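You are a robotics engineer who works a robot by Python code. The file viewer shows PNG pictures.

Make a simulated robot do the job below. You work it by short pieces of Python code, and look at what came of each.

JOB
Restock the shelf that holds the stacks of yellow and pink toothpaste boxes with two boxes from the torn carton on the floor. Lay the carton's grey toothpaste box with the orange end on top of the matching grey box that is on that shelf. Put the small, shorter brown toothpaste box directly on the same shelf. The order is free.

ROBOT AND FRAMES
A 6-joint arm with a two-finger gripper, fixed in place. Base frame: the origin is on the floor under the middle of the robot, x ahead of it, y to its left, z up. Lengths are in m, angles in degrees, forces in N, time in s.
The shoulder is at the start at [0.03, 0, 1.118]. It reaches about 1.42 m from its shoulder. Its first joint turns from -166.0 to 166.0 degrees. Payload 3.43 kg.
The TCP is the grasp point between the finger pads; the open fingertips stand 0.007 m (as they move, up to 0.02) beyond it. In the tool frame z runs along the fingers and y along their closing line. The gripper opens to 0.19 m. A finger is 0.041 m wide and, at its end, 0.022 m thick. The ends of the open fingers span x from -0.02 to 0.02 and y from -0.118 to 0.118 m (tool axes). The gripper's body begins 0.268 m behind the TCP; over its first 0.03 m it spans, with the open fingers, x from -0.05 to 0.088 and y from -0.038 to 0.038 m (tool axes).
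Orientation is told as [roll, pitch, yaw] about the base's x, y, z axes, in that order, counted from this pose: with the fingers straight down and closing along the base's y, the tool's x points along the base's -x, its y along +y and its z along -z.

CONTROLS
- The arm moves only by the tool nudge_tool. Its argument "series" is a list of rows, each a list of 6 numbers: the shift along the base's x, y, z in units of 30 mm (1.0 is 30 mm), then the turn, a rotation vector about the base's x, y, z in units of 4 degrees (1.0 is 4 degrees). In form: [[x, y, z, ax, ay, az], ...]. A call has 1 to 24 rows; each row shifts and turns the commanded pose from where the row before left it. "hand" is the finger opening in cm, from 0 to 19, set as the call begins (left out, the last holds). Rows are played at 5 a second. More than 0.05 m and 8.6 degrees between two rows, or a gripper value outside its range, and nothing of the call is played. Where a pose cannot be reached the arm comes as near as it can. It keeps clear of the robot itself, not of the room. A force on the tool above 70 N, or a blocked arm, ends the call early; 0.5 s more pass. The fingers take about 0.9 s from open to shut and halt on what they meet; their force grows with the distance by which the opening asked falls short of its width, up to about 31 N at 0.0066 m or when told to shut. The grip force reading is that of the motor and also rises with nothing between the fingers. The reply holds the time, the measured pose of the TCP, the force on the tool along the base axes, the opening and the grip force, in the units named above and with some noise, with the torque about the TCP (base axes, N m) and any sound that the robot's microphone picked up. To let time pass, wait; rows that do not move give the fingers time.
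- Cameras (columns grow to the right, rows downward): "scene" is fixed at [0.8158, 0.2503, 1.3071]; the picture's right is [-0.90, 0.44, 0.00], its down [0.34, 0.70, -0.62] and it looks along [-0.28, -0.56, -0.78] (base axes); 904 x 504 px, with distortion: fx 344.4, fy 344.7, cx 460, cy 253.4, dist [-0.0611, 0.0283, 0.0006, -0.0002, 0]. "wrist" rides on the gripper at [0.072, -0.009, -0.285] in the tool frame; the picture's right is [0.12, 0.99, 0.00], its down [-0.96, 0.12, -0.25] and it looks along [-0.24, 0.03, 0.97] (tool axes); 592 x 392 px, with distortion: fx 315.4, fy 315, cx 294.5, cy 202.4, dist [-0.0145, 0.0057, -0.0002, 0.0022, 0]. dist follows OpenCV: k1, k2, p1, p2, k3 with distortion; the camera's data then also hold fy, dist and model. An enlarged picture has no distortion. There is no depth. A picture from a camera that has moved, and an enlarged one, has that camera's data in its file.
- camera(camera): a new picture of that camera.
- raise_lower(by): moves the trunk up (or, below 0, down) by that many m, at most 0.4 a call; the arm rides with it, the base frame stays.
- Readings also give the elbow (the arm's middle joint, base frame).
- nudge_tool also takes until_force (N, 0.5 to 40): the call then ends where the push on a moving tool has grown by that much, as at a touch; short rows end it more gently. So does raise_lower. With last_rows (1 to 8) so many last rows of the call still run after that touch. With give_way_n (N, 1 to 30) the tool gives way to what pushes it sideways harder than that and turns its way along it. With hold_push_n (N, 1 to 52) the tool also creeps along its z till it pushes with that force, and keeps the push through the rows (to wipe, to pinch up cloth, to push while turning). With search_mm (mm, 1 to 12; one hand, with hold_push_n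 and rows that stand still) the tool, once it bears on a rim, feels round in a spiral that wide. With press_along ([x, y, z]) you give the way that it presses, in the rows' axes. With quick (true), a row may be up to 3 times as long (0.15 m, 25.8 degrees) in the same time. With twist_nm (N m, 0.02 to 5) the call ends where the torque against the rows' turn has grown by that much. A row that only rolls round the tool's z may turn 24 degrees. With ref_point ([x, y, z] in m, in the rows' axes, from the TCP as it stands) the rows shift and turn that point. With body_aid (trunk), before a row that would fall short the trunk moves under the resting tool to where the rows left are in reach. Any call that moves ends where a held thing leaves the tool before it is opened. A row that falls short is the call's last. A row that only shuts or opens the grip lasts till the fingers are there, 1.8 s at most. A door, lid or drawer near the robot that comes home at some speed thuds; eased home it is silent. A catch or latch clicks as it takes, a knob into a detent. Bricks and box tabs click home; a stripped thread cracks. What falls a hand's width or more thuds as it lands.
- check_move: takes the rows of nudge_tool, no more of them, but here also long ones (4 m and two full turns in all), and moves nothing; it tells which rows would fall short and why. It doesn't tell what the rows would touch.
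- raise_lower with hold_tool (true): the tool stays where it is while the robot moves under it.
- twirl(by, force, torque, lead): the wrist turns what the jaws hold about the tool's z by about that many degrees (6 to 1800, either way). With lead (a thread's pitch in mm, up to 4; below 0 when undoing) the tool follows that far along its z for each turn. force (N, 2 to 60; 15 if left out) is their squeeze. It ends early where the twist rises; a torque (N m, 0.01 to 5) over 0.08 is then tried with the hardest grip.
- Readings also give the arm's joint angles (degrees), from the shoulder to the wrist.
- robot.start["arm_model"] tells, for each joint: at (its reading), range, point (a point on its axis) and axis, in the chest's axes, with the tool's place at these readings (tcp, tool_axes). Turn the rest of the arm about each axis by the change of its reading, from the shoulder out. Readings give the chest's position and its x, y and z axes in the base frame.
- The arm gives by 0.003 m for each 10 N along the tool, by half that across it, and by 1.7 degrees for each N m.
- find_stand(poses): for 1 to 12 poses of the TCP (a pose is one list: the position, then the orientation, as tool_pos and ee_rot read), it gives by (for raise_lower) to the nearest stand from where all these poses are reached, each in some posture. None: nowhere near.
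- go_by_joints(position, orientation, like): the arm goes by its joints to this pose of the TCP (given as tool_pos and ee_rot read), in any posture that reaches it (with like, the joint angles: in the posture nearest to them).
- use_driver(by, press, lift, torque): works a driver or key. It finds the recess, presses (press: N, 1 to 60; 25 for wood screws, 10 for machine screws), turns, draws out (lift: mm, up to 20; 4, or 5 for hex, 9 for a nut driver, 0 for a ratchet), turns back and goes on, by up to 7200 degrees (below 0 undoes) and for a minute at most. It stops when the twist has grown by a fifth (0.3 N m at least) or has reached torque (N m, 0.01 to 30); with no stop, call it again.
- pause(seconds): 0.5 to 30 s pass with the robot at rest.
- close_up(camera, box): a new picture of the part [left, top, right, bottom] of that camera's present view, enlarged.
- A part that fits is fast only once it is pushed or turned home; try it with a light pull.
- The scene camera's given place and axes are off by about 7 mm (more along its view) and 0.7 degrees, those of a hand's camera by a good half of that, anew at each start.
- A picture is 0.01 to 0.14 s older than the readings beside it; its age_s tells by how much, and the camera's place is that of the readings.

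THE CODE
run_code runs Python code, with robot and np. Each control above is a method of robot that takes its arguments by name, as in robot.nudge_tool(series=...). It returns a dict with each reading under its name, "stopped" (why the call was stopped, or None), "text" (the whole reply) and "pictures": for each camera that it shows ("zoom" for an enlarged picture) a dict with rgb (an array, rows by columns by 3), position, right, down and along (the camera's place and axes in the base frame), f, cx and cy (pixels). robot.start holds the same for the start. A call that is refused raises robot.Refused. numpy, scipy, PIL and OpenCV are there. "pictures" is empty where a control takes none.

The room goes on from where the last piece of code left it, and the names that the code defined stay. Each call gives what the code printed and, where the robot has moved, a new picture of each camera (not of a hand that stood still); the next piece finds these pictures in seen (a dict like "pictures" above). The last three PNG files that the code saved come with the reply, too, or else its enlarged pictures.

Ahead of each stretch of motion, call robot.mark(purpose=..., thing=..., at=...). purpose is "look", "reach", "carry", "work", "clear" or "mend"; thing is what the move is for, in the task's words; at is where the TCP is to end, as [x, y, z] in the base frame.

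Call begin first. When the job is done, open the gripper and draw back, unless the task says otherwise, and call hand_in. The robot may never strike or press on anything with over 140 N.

Request:
begin()

```text
The code runs in /workdir/runs/start0.
time_s: 0.0
tool_pos: [0.5279, -0.5009, 0.7142]
ee_rot: [0.0, 0.0, -0.1]
wrist_force: [-0.2, -0.4, 0.8]
moment: [0.02, 0.03, 0.02]
opening: 0.1901
grip_force: 0.0
joint angles: [45.2, 46.8, 0.0, 102.3, 0.0, 30.9, -45.2]
elbow: [0.3439, -0.3152, 1.4745]
trunk travel left (down, up): [-0.095, 0.345]
chest position: [0.0005, 0.0002, 1.1161]
chest axes: [[1.0, -0.0001, -0.0007], [0.0001, 1.0, 0.0001], [0.0007, -0.0001, 1.0]]
at 0 s; pictures: scene, wrist
```

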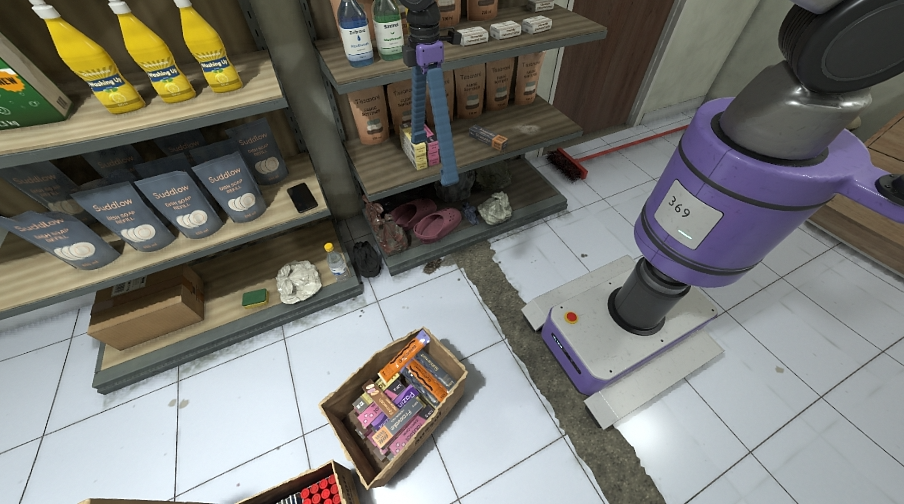

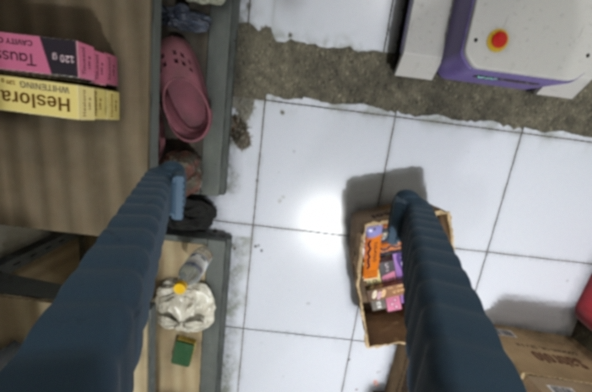

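```python
from PIL import Image
import cv2
print(robot.start.keys())
print(robot.start['arm_model'])
for k,v in robot.start['pictures'].items():
    print(k,{a:b for a,b in v.items() if a!='rgb'})
z1=robot.close_up(camera='scene',box=[310,320,480,495])
print(z1['text']); print({a:b for a,b in z1['pictures']['zoom'].items() if a!='rgb'}, z1['pictures']['zoom']['rgb'].shape)
z2=robot.close_up(camera='scene',box=[380,80,580,200])
z3=robot.close_up(camera='wrist',box=[330,190,480,360])
```

```text
dict_keys(['stopped', 'text', 'time_s', 'tool_pos', 'ee_rot', 'wrist_force', 'moment', 'opening', 'grip_force', 'joint angles', 'elbow', 'trunk travel left (down, up)', 'chest position', 'chest axes', 'pictures', 'arm_model'])
{'at': [45.25, 46.78, 0.0, 102.29, 0.0, 30.94, -45.24], 'range': [[-164.0, 164.0], [-84.0, 118.0], [0.0, 0.0], [2.0, 147.0], [-164.0, 164.0], [-115.0, 115.0], [-172.0, 172.0]], 'point': [[0.0293, 0.0001, -0.1765], [0.0292, 0.0001, 0.0015], [0.1168, -0.0884, 0.1187], [0.343, -0.3167, 0.3594], [0.4201, -0.3944, 0.2645], [0.5261, -0.5012, 0.0138], [0.5261, -0.5012, -0.0562]], 'axis': [[0.0007, -0.0001, -1.0], [0.7102, 0.704, 0.0005], [0.0, 0.0, 0.0], [0.7102, 0.704, 0.0005], [0.3626, -0.3652, -0.8574], [0.7101, 0.7041, 0.0004], [0.0007, -0.0001, -1.0]], 'slides': [False, False, False, False, False, False, False], 'tcp': [0.5264, -0.5012, -0.4012], 'tool_axes': [[-1.0, 0.0, -0.0007], [0.0, 1.0, -0.0001], [0.0007, -0.0001, -1.0]]}
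scene {'position': array([0.8158, 0.2503, 1.3071]), 'right': array([-0.8977,  0.4406,  0.    ]), 'down': array([ 0.344 ,  0.701 , -0.6247]), 'along': array([-0.2753, -0.5608, -0.7809]), 'f': 344.4, 'cx': 460.0, 'cy': 253.4, 'fy': 344.7, 'dist': array([-0.0611,  0.0283,  0.0006, -0.0002,  0.    ]), 'model': 'radial', 'age_s': 0.078}
wrist {'position': array([ 0.456 , -0.5104,  0.9988]), 'right': array([-1.199e-01,  9.928e-01, -1.000e-04]), 'down': array([0.9622, 0.1163, 0.2464]), 'along': array([ 0.2447,  0.0295, -0.9692]), 'f': 315.4, 'cx': 294.5, 'cy': 202.4, 'fy': 315.0, 'dist': array([-0.0145,  0.0057, -0.0002,  0.0022,  0.    ]), 'model': 'radial', 'age_s': 0.024}
2.79 times; it has an f, cx and cy of its own
{'position': array([0.8158, 0.2503, 1.3071]), 'right': array([-0.8977,  0.4406,  0.    ]), 'down': array([ 0.344 ,  0.701 , -0.6247]), 'along': array([-0.2753, -0.5608, -0.7809]), 'f': 960.7, 'cx': 638.4, 'cy': -186.0, 'age_s': 0.078} (506, 904, 3)
at 0 s; pictures: 002_zoom.png, 003_zoom.png, 004_zoom.png
```

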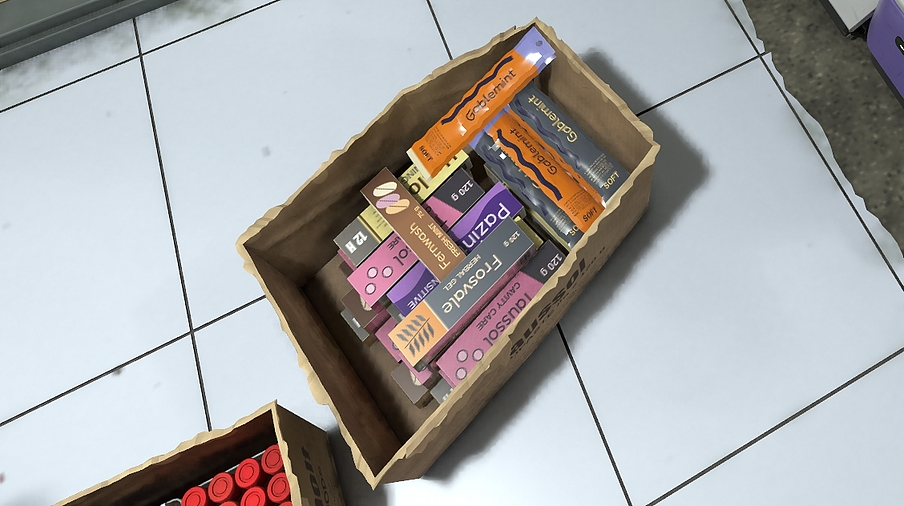

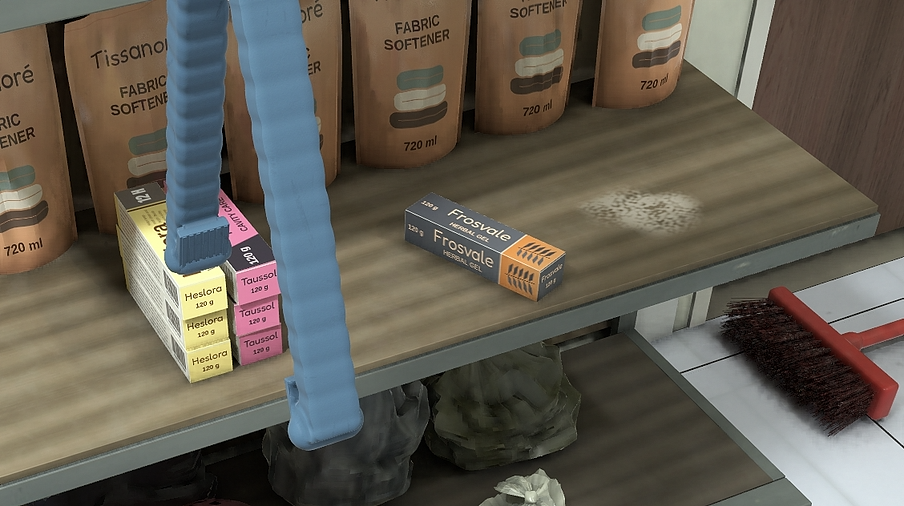

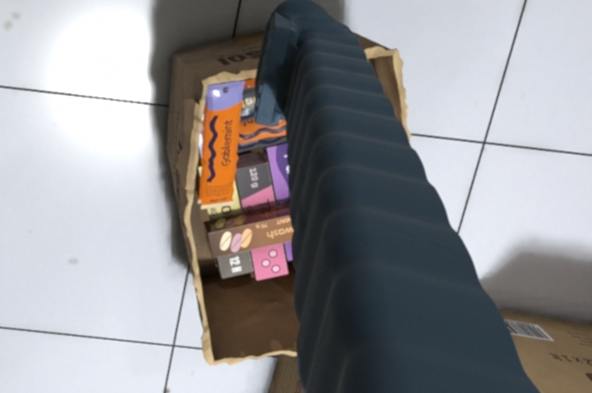

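```python
def ray(p,u,v):
    if 'dist' in p and p.get('dist') is not None:
        K=np.array([[p['f'],0,p['cx']],[0,p.get('fy',p['f']),p['cy']],[0,0,1]])
        x,y=cv2.undistortPointsIter(np.array([[[u,v]]],float),K,np.array(p['dist'],float),None,None,(3,50,1e-9))[0,0]
    else:
        x=(u-p['cx'])/p['f'];y=(v-p['cy'])/p['f']
    d=np.array(p['right'])*x+np.array(p['down'])*y+np.array(p['along'])
    return np.array(p['position'],float),d/np.linalg.norm(d)
def atz(p,u,v,z):
    o,d=ray(p,u,v);return o+d*(z-o[2])/d[2]
def tri(*obs):
    A=np.zeros((3,3));b=np.zeros(3);rs=[]
    for p,u,v in obs:
        o,d=ray(p,u,v);M=np.eye(3)-np.outer(d,d);A+=M;b+=M@o;rs.append((o,M))
    X=np.linalg.solve(A,b)
    return X,[float(np.linalg.norm(M@(X-o))) for o,M in rs]
def proj(p,X):
    d=np.array(X,float)-p['position']
    x=d@p['right']/(d@p['along']);y=d@p['down']/(d@p['along'])
    if p.get('dist') is not None:
        k1,k2,p1,p2,k3=p['dist'];r2=x*x+y*y;k=1+k1*r2+k2*r2*r2+k3*r2**3
        x,y=x*k+2*p1*x*y+p2*(r2+2*x*x),y*k+p1*(r2+2*y*y)+2*p2*x*y
    return np.array([p['f']*x+p['cx'],p.get('fy',p['f'])*y+p['cy']])
def zoom(cam,box,name=None):
    p=robot.close_up(camera=cam,box=box)['pictures']['zoom']
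    if name: Image.fromarray(p['rgb']).save(name)
    return p
np.set_printoptions(precision=4,suppress=True)
S0=robot.start['pictures']['scene'];W0=robot.start['pictures']['wrist']
Z1=z1['pictures']['zoom'];Z2=z2['pictures']['zoom'];Z3=z3['pictures']['zoom']
A=zoom('scene',[325,375,475,460],'a.png')
B=zoom('wrist',[0,20,170,135],'b.png')
C=zoom('wrist',[345,260,435,325],'c.png')
```

```text
at 0 s; pictures: a.png, b.png, c.png
```

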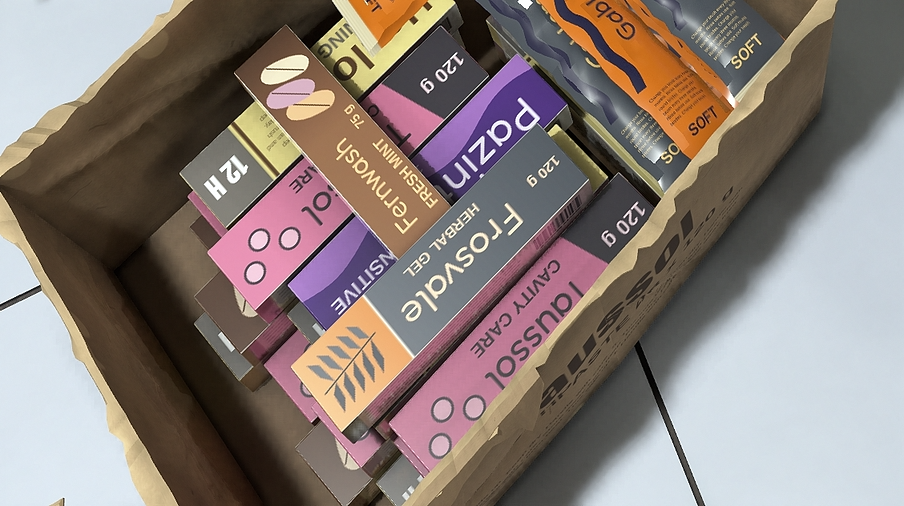

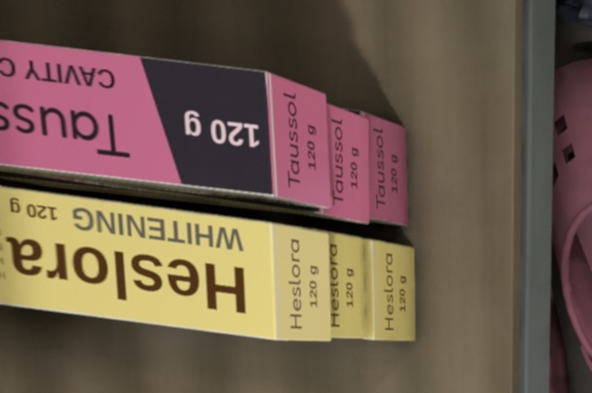

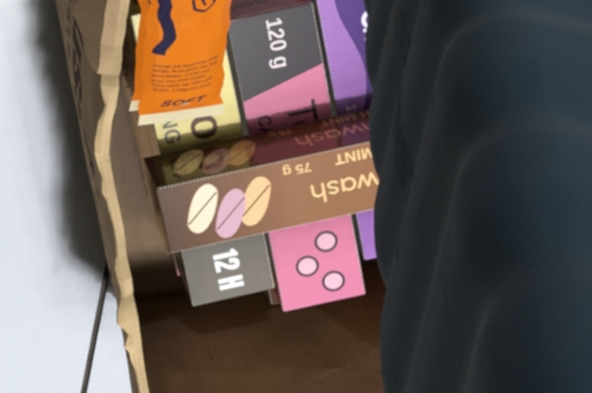

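```python
print('brown',tri((A,278,21),(C,157,187)),tri((A,234,71),(C,169,252)))
print('pink circles',tri((A,259,239),(C,306,265)),tri((A,289,238),(C,325,241)),tri((A,255,272),(C,333,281)))
print('120g corner',tri((A,442,26),(C,230,20)))
D=zoom('scene',[385,110,475,180],'a.png')
E=zoom('scene',[455,110,525,165],'b.png')
F=zoom('scene',[320,0,620,170],'c.png')
```

```text
brown (array([ 0.9196, -0.2353,  0.1452]), [0.0003958088167512027, 0.0003958088167512879]) (array([ 0.9533, -0.2211,  0.1434]), [0.0023403385937609913, 0.002340338593760962])
pink circles (array([ 0.9704, -0.1373,  0.1117]), [0.002697765474566384, 0.0026977654745662244]) (array([ 0.955 , -0.1302,  0.112 ]), [0.002766594412616065, 0.002766594412616246]) (array([ 0.9774, -0.1215,  0.1124]), [0.0029214609202074695, 0.002921460920207484])
120g corner (array([ 0.8369, -0.2037,  0.1134]), [0.002312141086803115, 0.002312141086803084])
at 0 s; pictures: a.png, b.png, c.png
```

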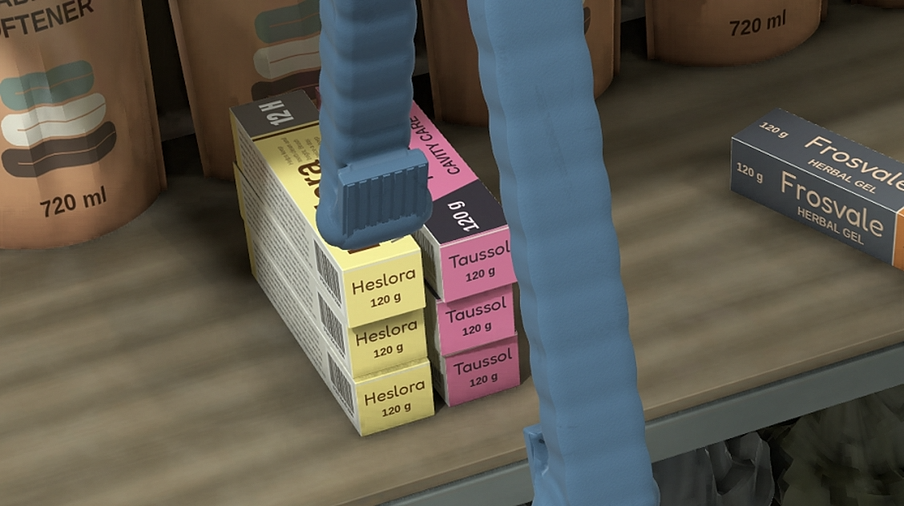

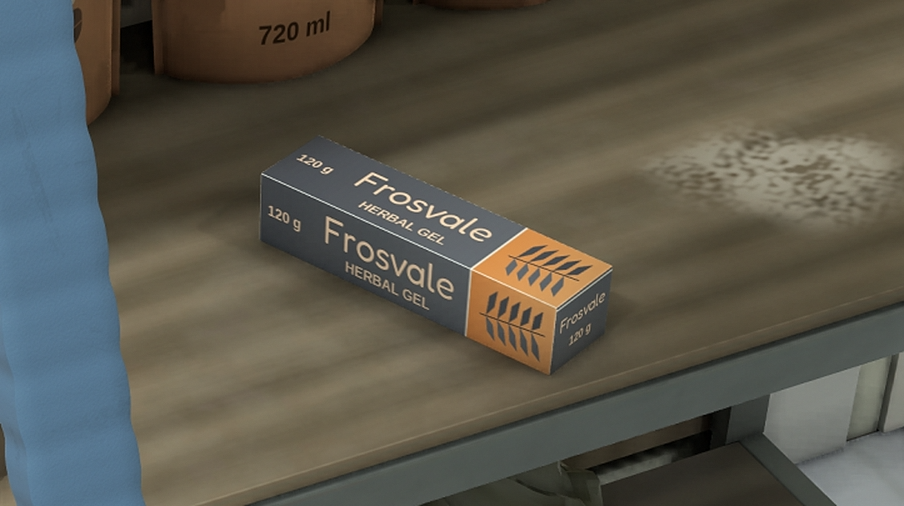

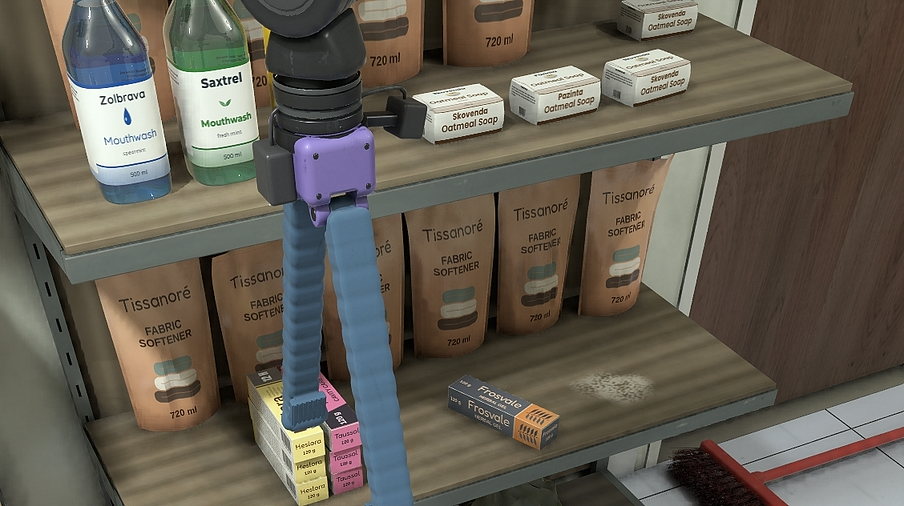

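```python
for n,a,b in [('ytl',(342,269),(277,340)),('ytr',(420,253),(274,222)),('ybl',(348,327),(331,341)),('ybr',(425,308),(329,232)),('y0l',(361,436),(415,340)),('y0r',(434,415),(414,246)),('p0l',(448,406),(408,225)),('p0r',(520,385),(406,126)),('ptl',(440,243),(273,194))]:
    print(n,*tri((D,*a),(B,*b)))
G=zoom('wrist',[0,130,260,300],'a.png')
H=zoom('scene',[290,140,480,290],'b.png')
I=zoom('wrist',[380,0,592,140],'c.png')
```

```text
ytl [ 0.4872 -0.7931  0.5753] [0.0015754615476562572, 0.0015754615476565965]
ytr [ 0.4435 -0.7949  0.5709] [0.001634810572001379, 0.0016348105720012745]
ybl [ 0.4874 -0.794   0.5398] [0.0015666803698784295, 0.0015666803698785813]
ybr [ 0.4437 -0.7943  0.538 ] [0.0016387608039517584, 0.001638760803952016]
y0l [ 0.4865 -0.7978  0.4671] [0.0012339613342332765, 0.001233961334233166]
y0r [ 0.443  -0.7979  0.4665] [0.0014508711617932364, 0.0014508711617932247]
p0l [ 0.4339 -0.7995  0.4685] [0.0014028706164555232, 0.0014028706164557372]
p0r [ 0.3903 -0.7995  0.4684] [0.0013494806954169047, 0.0013494806954168345]
ptl [ 0.4336 -0.7911  0.5762] [0.0014890578913354486, 0.0014890578913353742]
at 0 s; pictures: a.png, b.png, c.png
```

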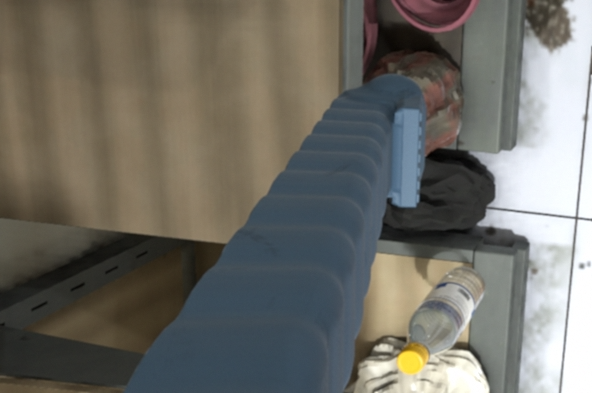

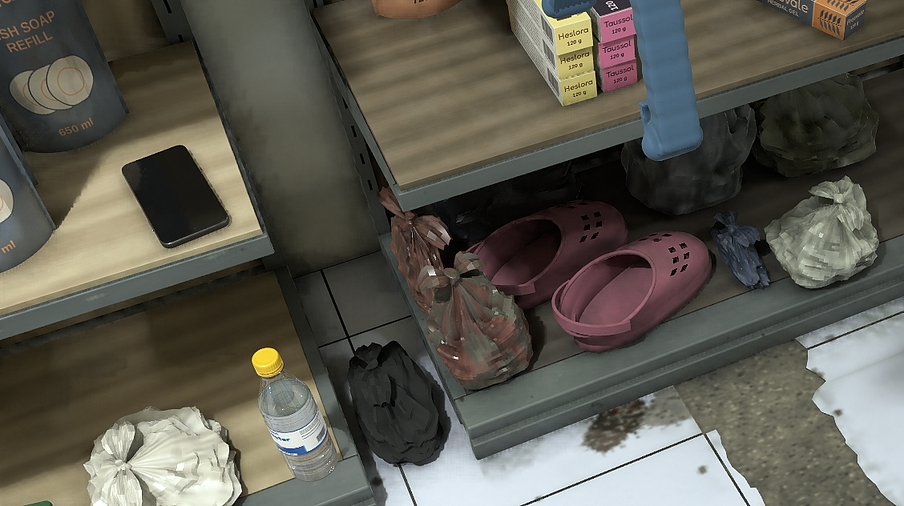

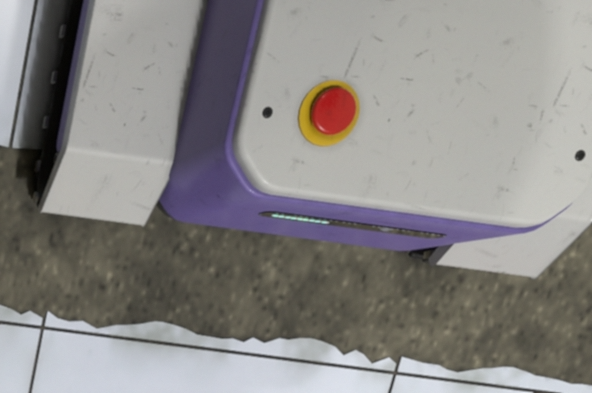

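```python
print('floor',tri((H,704,434),(W0,265,99)), tri((H,265,358),(G,413,362)))
print('estop',tri((S0,571.5,316),(I,334,108)))
print(proj(S0,atz(I,42,329,0)), proj(S0,atz(I,396,372,0)))
zs=0.467
print('shelf corner',atz(H,400,193,zs),atz(F,776,388,zs),atz(F,640,283,zs), 'wood edge',atz(E,240,505,zs),atz(E,903,303,zs))
print('wrist edge',atz(B,523,10,zs),atz(B,520,380,zs),atz(B,556,10,zs))
b1=atz(E,261,240,zs);b2=atz(E,550,375,zs);b3=atz(E,604,332,zs)
print('grey bottom',b1,b2,b3,np.linalg.norm(b1-b2),np.linalg.norm(b3-b2))
for h in (0.035,0.038,0.04,0.042):
    print(h,[atz(E,*q,zs+h) for q in [(262,173),(557,308),(612,267),(320,136)]])
print('pouches',[atz(F,*q,zs) for q in [(185,430),(375,378),(450,357),(530,335),(610,317)]])
# upper shelf: assume same front plane
def aty(p,u,v,y):
    o,d=ray(p,u,v);return o+d*(y-o[1])/d[1]
def atx(p,u,v,x):
    o,d=ray(p,u,v);return o+d*(x-o[0])/d[0]
for y in (-0.75,-0.78,-0.8,-0.85):
    print(y,aty(F,63,257,y),aty(F,72,284,y),aty(F,854,92,y),aty(F,849,117,y))
```

```text
floor (array([ 0.3983, -0.6073,  0.0007]), [0.00021663661419026308, 0.0002166366141902972]) (array([ 0.9   , -0.7503,  0.2777]), [0.0010642771259561758, 0.0010642771259562122])
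estop (array([ 0.2242, -0.0903,  0.2524]), [0.003364264199213989, 0.0033642641992139787])
[501.3939 340.8322] [560.1255 437.2831]
shelf corner [ 0.7012 -0.7371  0.467 ] [-0.2839 -0.7464  0.467 ] [-0.2837 -1.1187  0.467 ] wood edge [ 0.2982 -0.7432  0.467 ] [-0.0499 -0.7426  0.467 ]
wrist edge [ 0.3336 -0.746   0.467 ] [ 0.4985 -0.7461  0.467 ] [ 0.3319 -0.7311  0.467 ]
grey bottom [ 0.1966 -0.9218  0.467 ] [ 0.1276 -0.7664  0.467 ] [ 0.088  -0.7844  0.467 ] 0.17001645385354144 0.04350964261125254
0.035 [array([ 0.1966, -0.9223,  0.502 ]), array([ 0.1277, -0.7664,  0.502 ]), array([ 0.0888, -0.7832,  0.502 ]), array([ 0.1572, -0.9386,  0.502 ])]
0.038 [array([ 0.1989, -0.918 ,  0.505 ]), array([ 0.1303, -0.7627,  0.505 ]), array([ 0.0916, -0.7794,  0.505 ]), array([ 0.1596, -0.9342,  0.505 ])]
0.04 [array([ 0.2004, -0.9151,  0.507 ]), array([ 0.132 , -0.7601,  0.507 ]), array([ 0.0934, -0.7768,  0.507 ]), array([ 0.1613, -0.9312,  0.507 ])]
0.042 [array([ 0.202 , -0.9121,  0.509 ]), array([ 0.1337, -0.7576,  0.509 ]), array([ 0.0952, -0.7742,  0.509 ]), array([ 0.1629, -0.9282,  0.509 ])]
pouches [array([ 0.5718, -1.0415,  0.467 ]), array([ 0.2618, -1.0458,  0.467 ]), array([ 0.1282, -1.0488,  0.467 ]), array([-0.0213, -1.0512,  0.467 ]), array([-0.1717, -1.0424,  0.467 ])]
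-0.75 [ 0.706  -0.75    0.8681] [ 0.7048 -0.75    0.8418] [-0.2644 -0.75    0.8691] [-0.2687 -0.75    0.8413]
-0.78 [ 0.7028 -0.78    0.8549] [ 0.7014 -0.78    0.8279] [-0.2968 -0.78    0.856 ] [-0.3012 -0.78    0.8273]
-0.8 [ 0.7006 -0.8     0.8461] [ 0.6992 -0.8     0.8186] [-0.3184 -0.8     0.8472] [-0.3229 -0.8     0.818 ]
-0.85 [ 0.6951 -0.85    0.8242] [ 0.6937 -0.85    0.7953] [-0.3724 -0.85    0.8254] [-0.3771 -0.85    0.7947]
at 0 s; pictures: none, as the robot has not moved
```

```python
from scipy.spatial.transform import Rotation as Rot, Slerp
from scipy.optimize import least_squares
for n,a,b in [('c1',(238,240),(207,362)),('c2',(535,18),(203,80)),('c3',(659,147),(399,50)),('pack top',(533,28),(208,85)),('pack top2',(555,53),(245,82)),('packbot',(407,153),(199,208))]:
    print(n,*tri((Z1,*a),(Z3,*b)))
for z in (0.2,0.23): print('c4',atz(Z1,375,488,z))
print('brown',[atz(A,*q,0.144) for q in [(278,21),(234,71),(397,258),(450,207)]])
for z in (0.147,0.16,0.18):
    g=[atz(A,*q,z) for q in [(291,365),(341,432),(589,180),(538,123)]]
    print('grey',z,g,np.linalg.norm(g[0]-g[3]),np.linalg.norm(g[1]-g[2]),np.linalg.norm(g[0]-g[1]),np.linalg.norm(g[2]-g[3]))
AM=robot.start['arm_model']
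def fk(q,chest,pts=False):
    R=np.eye(3);t=np.zeros(3);P=[]
    for i in range(7):
        a=np.array(AM['axis'][i]);p=np.array(AM['point'][i])
        P.append(R@p+t+chest)
        if np.linalg.norm(a)<.5: continue
        Ri=Rot.from_rotvec(a/np.linalg.norm(a)*np.radians(q[i]-AM['at'][i])).as_matrix()
        t=t+R@(p-Ri@p);R=R@Ri
    X=R@np.array(AM['tcp'])+t+chest;T=R@np.array(AM['tool_axes']).T
    return (X,T,P) if pts else (X,T)
def ik(X,T,chest,q0):
    idx=[0,1,3,4,5,6]
    def f(v):
        q=np.zeros(7);q[idx]=v;x,t=fk(q,chest)
        return np.r_[(x-X)*1000,np.degrees(Rot.from_matrix(t@T.T).as_rotvec())*5]
    r=least_squares(f,np.array(q0,float)[idx]);q=np.zeros(7);q[idx]=r.x
    return q,np.linalg.norm(r.fun)
R0=np.diag([-1.,1,-1])
def ori(az,tilt):
    return Rot.from_euler('z',az,degrees=True).as_matrix()@Rot.from_euler('y',-tilt,degrees=True).as_matrix()@R0
def rpy(T): return Rot.from_matrix(T@R0.T).as_euler('xyz',degrees=True)
def Tof(r): return Rot.from_euler('xyz',r['ee_rot'],degrees=True).as_matrix()@R0
print(ori(0,40),rpy(ori(-68,40)))
for cz in (1.116,1.06,1.025):
  ch=np.array([0.0005,0.0002,cz])
  for n,X,T,q0 in [('brown',[0.91,-0.165,0.143],ori(-68,40),[0,100,0,30,100,-40,0]),('bplace',[0.3,-0.85,0.5],ori(-90,40),[60,50,0,100,20,-40,0]),('grey',[0.89,-0.07,0.143],ori(14,40),[10,90,0,60,-20,-40,0]),('gplace',[0.143,-0.853,0.535],ori(-66,40),[90,50,0,100,-20,-40,0])]:
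    print(cz,n,*ik(np.array(X),T,ch,q0))
J=zoom('scene',[400,110,470,195],'a.png')
K=zoom('scene',[395,0,485,85],'b.png')
```

```text
c1 [ 1.0857 -0.2134  0.1797] [0.002344769532558711, 0.002344769532558766]
c2 [ 0.6904 -0.2978  0.2177] [0.00070668789475253, 0.0007066878947524718]
c3 [ 0.6271 -0.0866  0.2206] [0.0024386427848257265, 0.0024386427848258]
pack top [ 0.6973 -0.2894  0.2118] [0.0008895763948226073, 0.0008895763948223213]
pack top2 [ 0.6872 -0.2475  0.2122] [0.0024284924809805327, 0.0024284924809807643]
packbot [ 0.8919 -0.2462  0.1268] [0.003203228432577142, 0.0032032284325772477]
c4 [1.0085 0.0779 0.2   ]
c4 [1.0032 0.0826 0.23  ]
brown [array([ 0.92  , -0.2361,  0.144 ]), array([ 0.9513, -0.2194,  0.144 ]), array([ 0.8989, -0.0826,  0.144 ]), array([ 0.864 , -0.0945,  0.144 ])]
grey 0.147 [array([ 0.966 , -0.0566,  0.147 ]), array([ 0.9519, -0.0151,  0.147 ]), array([ 0.7894, -0.0728,  0.147 ]), array([ 0.8038, -0.1139,  0.147 ])] 0.17202014333310922 0.172421345183733 0.043916745662382115 0.04356855632348943
grey 0.16 [array([ 0.9643, -0.0532,  0.16  ]), array([ 0.9503, -0.0121,  0.16  ]), array([ 0.7897, -0.0692,  0.16  ]), array([ 0.804 , -0.1098,  0.16  ])] 0.17009249755832223 0.1704892035688821 0.043424617661683075 0.043080330108330935
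grey 0.18 [array([ 0.9617, -0.0479,  0.18  ]), array([ 0.948 , -0.0075,  0.18  ]), array([ 0.7902, -0.0636,  0.18  ]), array([ 0.8042, -0.1036,  0.18  ])] 0.16712688867403452 0.16751667800757297 0.042667497660607644 0.04232921285424098
[[-0.766   0.      0.6428]
 [ 0.      1.      0.    ]
 [-0.6428  0.     -0.766 ]] [ -0. -40. -68.]
1.116 brown [ -5.4936 125.761    0.      10.4799 122.6097 -45.3608 -64.5374] 12.64849546755107
1.116 bplace [ 65.1615  72.9553   0.     101.7133  27.9919 -35.2105  -3.9633] 2.4391712229626177e-11
1.116 grey [ 12.6437 109.7778   0.      63.5586 -30.9138 -34.1069   5.3565] 4.987730992924133e-13
1.116 gplace [ 89.565   68.8983   0.     108.895  -24.6282 -37.9532   1.3818] 3.5147048298637525e-11
1.06 brown [ -6.0019 114.048    0.      31.2421 115.2515 -43.0803 -53.3563] 6.387951936912748e-12
1.06 bplace [ 65.1583  67.4633   0.     105.2431  29.3733 -33.4889  -5.6325] 2.3642220870359454e-11
1.06 grey [ 12.6431 103.2737   0.      73.1998 -28.7221 -36.829    2.6672] 5.20610270216701e-13
1.06 gplace [ 89.5609  63.2759   0.     112.0129 -26.0565 -35.6896   3.1707] 1.2826042345154889e-11
1.025 brown [ -6.0018 107.8119   0.      41.9923 110.6633 -41.3183 -47.1664] 1.59195738601326e-13
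1.025 bplace [ 65.1564  64.0442   0.     107.086   30.5974 -32.1235  -7.0865] 7.508236588895192e-12
1.025 grey [ 12.6427  99.4591   0.      78.4063 -27.8598 -38.0544   1.5818] 1.5264938152837934e-09
1.025 gplace [ 89.5583  59.7597   0.     113.5996 -27.2994 -33.9655   4.6877] 5.046266497077541e-12
at 0 s; pictures: a.png, b.png
```

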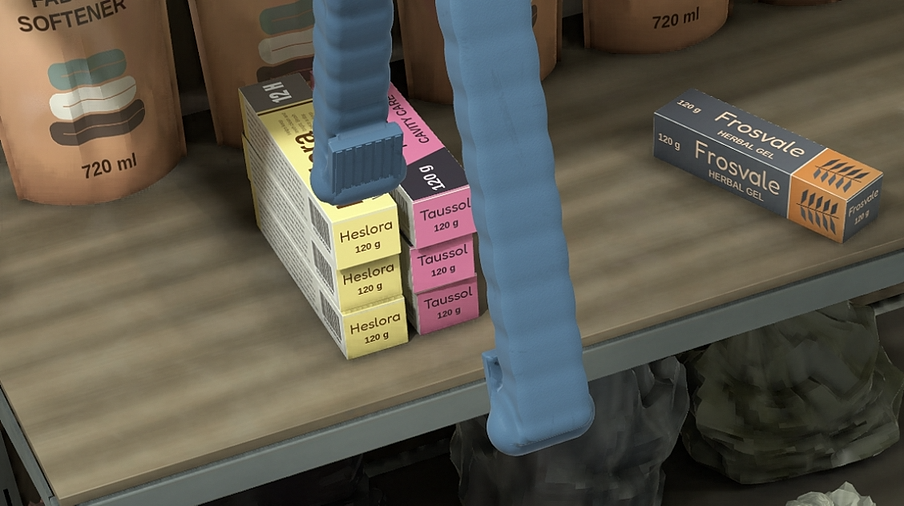

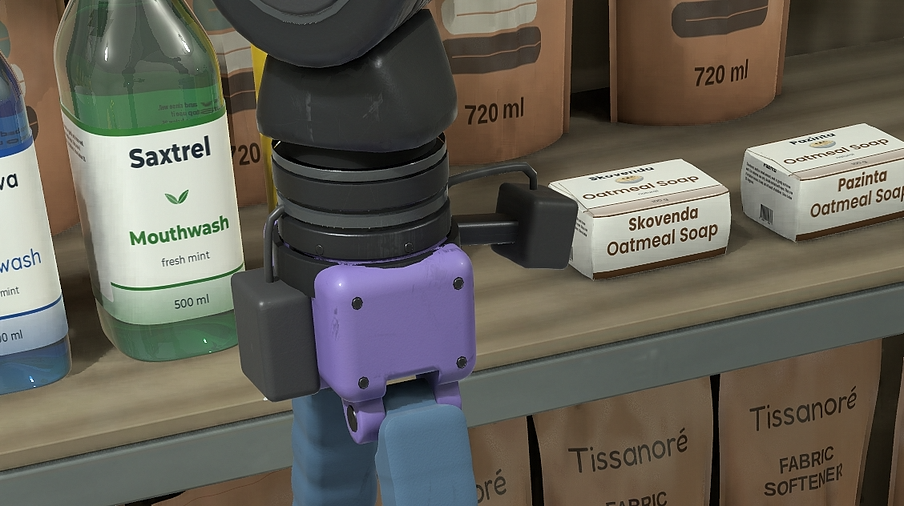

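```python
Tb=ori(-68.7,40);gb=np.array([0.9085,-0.158,0.143])
pre=gb-0.09*Tb[:,2]+[0,0,0.05]
ch=np.array([0.0005,0.0002,1.036])
q1,e=ik(pre,Tb,ch,[0,100,0,40,100,-40,-40]);print(pre,q1,e)
q0=np.array(robot.start['joint angles'])
for s in np.linspace(0,1,11):
    X,T,P=fk(q0+(q1-q0)*s,ch,True);print(round(s,1),X,T[:,2],P[5])
print(robot.find_stand(poses=[list(gb)+list(rpy(Tb)),[0.3,-0.85,0.5]+list(rpy(ori(-90,40))),[0.88,-0.065,0.143]+list(rpy(ori(19,40))),[0.143,-0.853,0.535]+list(rpy(ori(-66,40)))])['text'])
```

```text
[ 0.8875 -0.1041  0.2619] [-10.7288  93.4325   0.      63.835  106.5788 -41.233  -35.272 ] 2.901222329264657e-10
0.0 [ 0.5273 -0.5006  0.6345] [ 0.0008 -0.0002 -1.    ] [ 0.527  -0.5005  1.0495]
0.1 [ 0.6485 -0.4714  0.5975] [ 0.1387 -0.0178 -0.9902] [ 0.5909 -0.4641  1.0084]
0.2 [ 0.7559 -0.438   0.5646] [ 0.2561 -0.048  -0.9655] [ 0.6496 -0.4181  0.9653]
0.3 [ 0.8466 -0.4014  0.5334] [ 0.3493 -0.0918 -0.9325] [ 0.7016 -0.3633  0.9204]
0.4 [ 0.9182 -0.3626  0.5016] [ 0.4159 -0.1486 -0.8972] [ 0.7455 -0.301   0.8739]
0.5 [ 0.9687 -0.3222  0.4676] [ 0.4544 -0.2164 -0.8641] [ 0.7801 -0.2325  0.8262]
0.6 [ 0.9971 -0.2805  0.4306] [ 0.4642 -0.2922 -0.8362] [ 0.8045 -0.1593  0.7776]
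0.7 [ 1.0028 -0.2377  0.3905] [ 0.4455 -0.3723 -0.8142] [ 0.8179 -0.0832  0.7284]
0.8 [ 0.9858 -0.1938  0.3479] [ 0.3994 -0.4526 -0.7973] [ 0.82   -0.006   0.6788]
0.9 [ 0.9469 -0.1492  0.3044] [ 0.3277 -0.5294 -0.7825] [0.8108 0.0705 0.6292]
1.0 [ 0.8875 -0.1041  0.2619] [ 0.2335 -0.5989 -0.766 ] [0.7906 0.1444 0.5798]
by: None
at 0 s; pictures: scene, wrist
```

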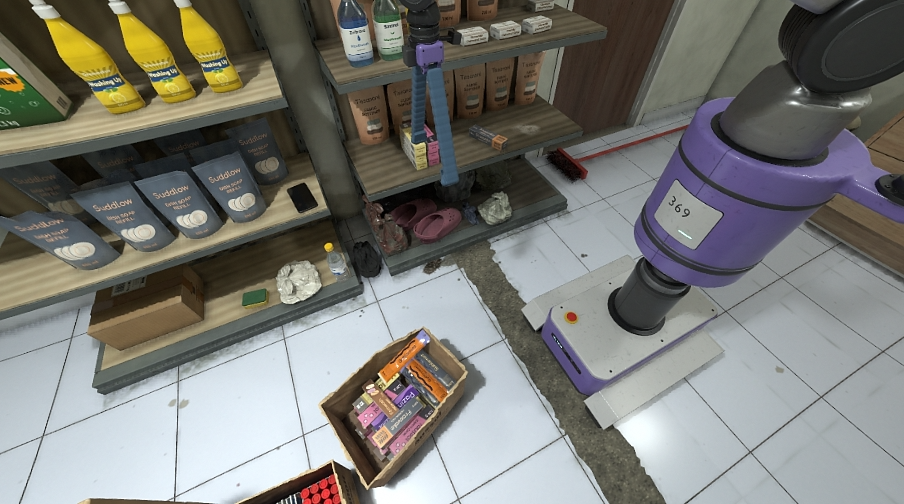

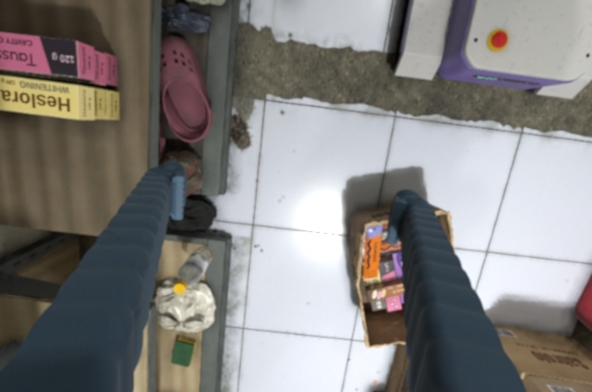

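```python
for n,X,az in [('brown',gb,-68.7),('pre',pre,-68.7),('bplace',[0.3,-0.85,0.5],-90),('grey',[0.88,-0.065,0.143],19),('gplace',[0.143,-0.853,0.535],-66)]:
    for t in (30,35,40,45):
        print(n,t,robot.find_stand(poses=[[float(x) for x in list(X)+list(rpy(ori(az,t)))]])['text'])
```

```text
brown 30 by: None
brown 35 by: None
brown 40 by: None
brown 45 by: None
pre 30 by: 0.0
pre 35 by: 0.0
pre 40 by: 0.0
pre 45 by: 0.0
bplace 30 by: 0.0
bplace 35 by: 0.0
bplace 40 by: 0.0
bplace 45 by: 0.0
grey 30 by: 0.0
grey 35 by: 0.0
grey 40 by: 0.0
grey 45 by: 0.0
gplace 30 by: 0.0
gplace 35 by: 0.0
gplace 40 by: 0.0
gplace 45 by: 0.0
at 0 s; pictures: scene, wrist
```

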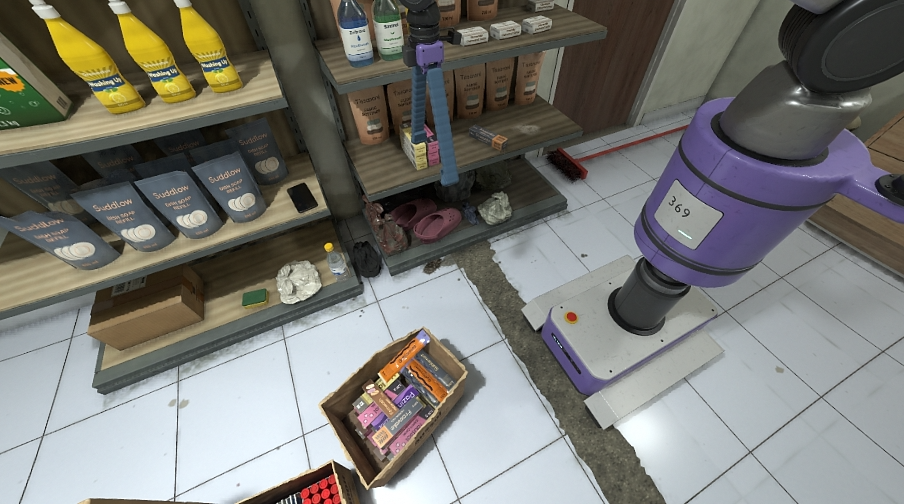

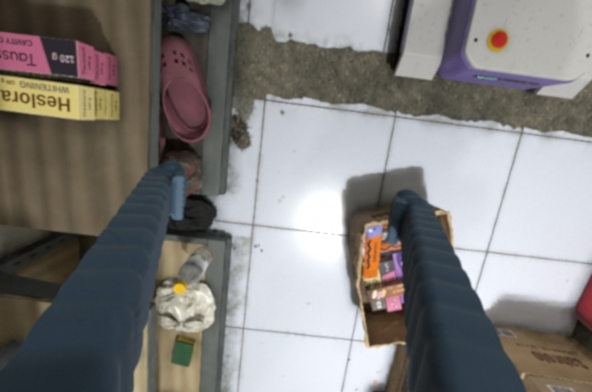

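```python
for z in (0.15,0.16,0.17,0.18,0.19,0.2,0.21,0.22):
    X=[0.9085,-0.158,z]
    print(z,robot.find_stand(poses=[[float(x) for x in X+list(rpy(Tb))]])['text'],ik(np.array(X),Tb,np.array([0.0005,0,1.116]),q1)[0])
def row(X0,T0,X1,T1):
    return [float(x) for x in np.r_[(np.array(X1)-X0)/0.03,np.degrees(Rot.from_matrix(T1@T0.T).as_rotvec())/4]]
X0=np.array(robot.start['tool_pos']);T0=Tof(robot.start)
print(robot.check_move(series=[row(X0,T0,pre,Tb),row(pre,Tb,gb,Tb)])['text'])
```

```text
0.15 by: None [ -6.1768 125.3286   0.      10.4793 123.5062 -46.6562 -64.3529]
0.16 by: None [ -6.346  124.7943   0.      10.4793 124.0592 -47.6726 -64.9242]
0.17 by: None [ -6.5074 124.2555   0.      10.4796 124.5977 -48.687  -65.4906]
0.18 by: None [ -6.5989 120.2074   0.      18.7122 121.5189 -46.8158 -60.7548]
0.19 by: None [ -6.5989 116.7433   0.      25.7181 118.5489 -45.0428 -56.4864]
0.2 by: None [ -6.5988 114.2929   0.      30.3625 116.5715 -44.0278 -53.7127]
0.21 by: None [ -6.5988 112.2369   0.      34.0823 115.0016 -43.3042 -51.5427]
0.22 by: None [ -6.5988 110.408    0.      37.2648 113.68   -42.7465 -49.735 ]
would fall short: row 1, 2 (row 1: the arm can't take that pose from this posture; short by 0.511 m and 57.0 degrees; the last pose is in reach with the trunk moved by -0.05 m; with body_aid the robot looks for a place from which the rows are in reach)
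at 0 s; pictures: scene, wrist
```

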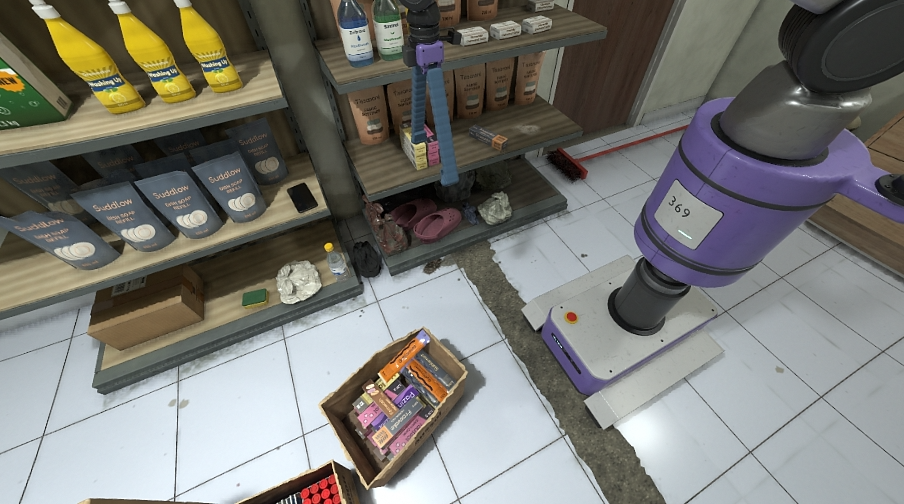

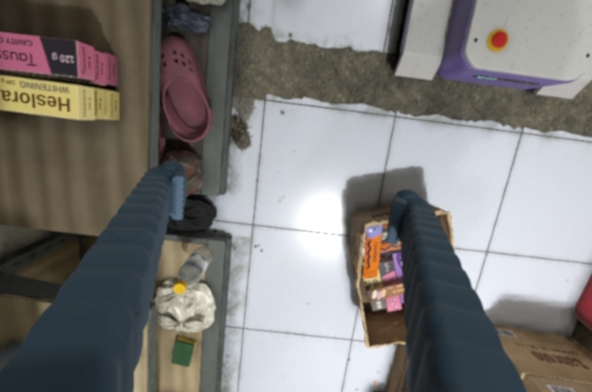

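```python
L=lambda a:[float(x) for x in a]
robot.mark(purpose='reach',thing='small brown toothpaste box',at=L(gb))
r=robot.raise_lower(by=-0.085);print(r['text'])
r=robot.go_by_joints(position=L(pre),orientation=L(rpy(Tb)),like=L(q1));print(r['text'])
```

```text
time_s: 1.6
tool_pos: [0.5267, -0.5015, 0.6293]
ee_rot: [0.0, 0.1, -0.1]
wrist_force: [0.4, 0.5, -0.8]
moment: [-0.01, -0.02, -0.02]
opening: 0.1901
grip_force: 0.0
joint angles: [45.2, 46.7, 0.0, 102.3, 0.0, 31.1, -45.2]
elbow: [0.3461, -0.3154, 1.3891]
trunk travel left (down, up): [-0.01, 0.43]
chest position: [0.0014, -0.0002, 1.0313]
chest axes: [[1.0, -0.0001, -0.0007], [0.0001, 1.0, 0.0001], [0.0007, -0.0001, 1.0]]
time_s: 7.9
tool_pos: [0.8876, -0.1042, 0.2607]
ee_rot: [-0.4, -39.9, -68.4]
wrist_force: [0.0, -0.7, -1.1]
moment: [0.0, -0.01, -0.02]
opening: 0.1901
grip_force: 0.1
joint angles: [-10.7, 92.6, 0.0, 64.7, 106.6, -41.2, -35.4]
elbow: [0.5854, 0.1069, 0.9634]
trunk travel left (down, up): [-0.01, 0.43]
chest position: [0.0021, -0.0001, 1.0323]
chest axes: [[1.0, 0.0, -0.0013], [0.0, 1.0, 0.0], [0.0013, 0.0, 1.0]]
at 8 s; pictures: scene, wrist
```

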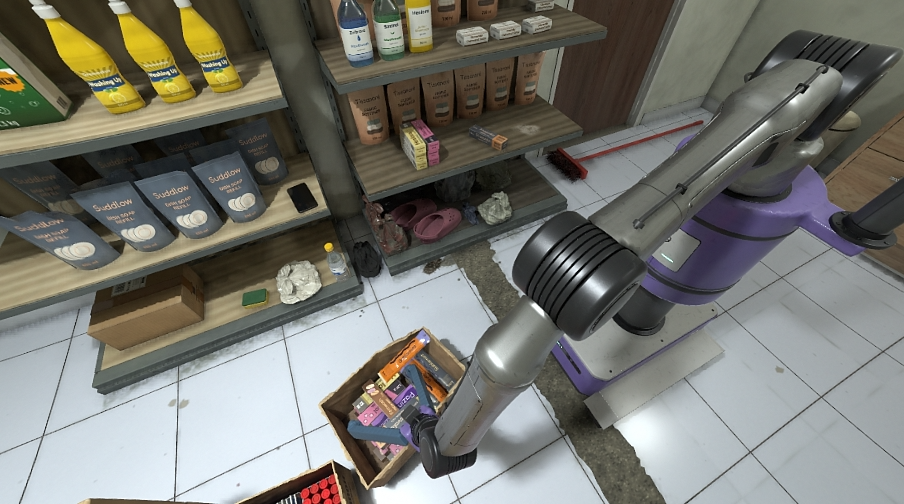

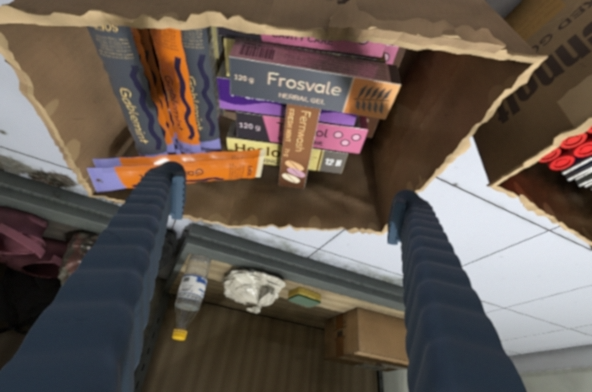

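```python
W1=seen['wrist'];S1=seen['scene']
M=zoom('wrist',[205,30,415,200],'a.png')
N=zoom('wrist',[235,95,365,195],'b.png')
O=zoom('wrist',[220,30,410,130],'c.png')
for p,n in ((M,'a.png'),(N,'b.png'),(O,'c.png')):
    Image.fromarray(p['rgb']).resize((p['rgb'].shape[1]*2,p['rgb'].shape[0]*2),Image.LANCZOS).save(n)
def x2(p):
    q=dict(p);q['f']=p['f']*2;q['cx']=p['cx']*2+.5;q['cy']=p['cy']*2+.5
    if 'fy' in p:q['fy']=p['fy']*2
    q['rgb']=np.array(Image.fromarray(p['rgb']).resize((p['rgb'].shape[1]*2,p['rgb'].shape[0]*2),Image.LANCZOS));return q
M,N,O=x2(M),x2(N),x2(O)
def zoom2(cam,box,name):
    p=x2(zoom(cam,box));Image.fromarray(p['rgb']).save(name);return p
```

```text
at 8 s; pictures: a.png, b.png, c.png
```

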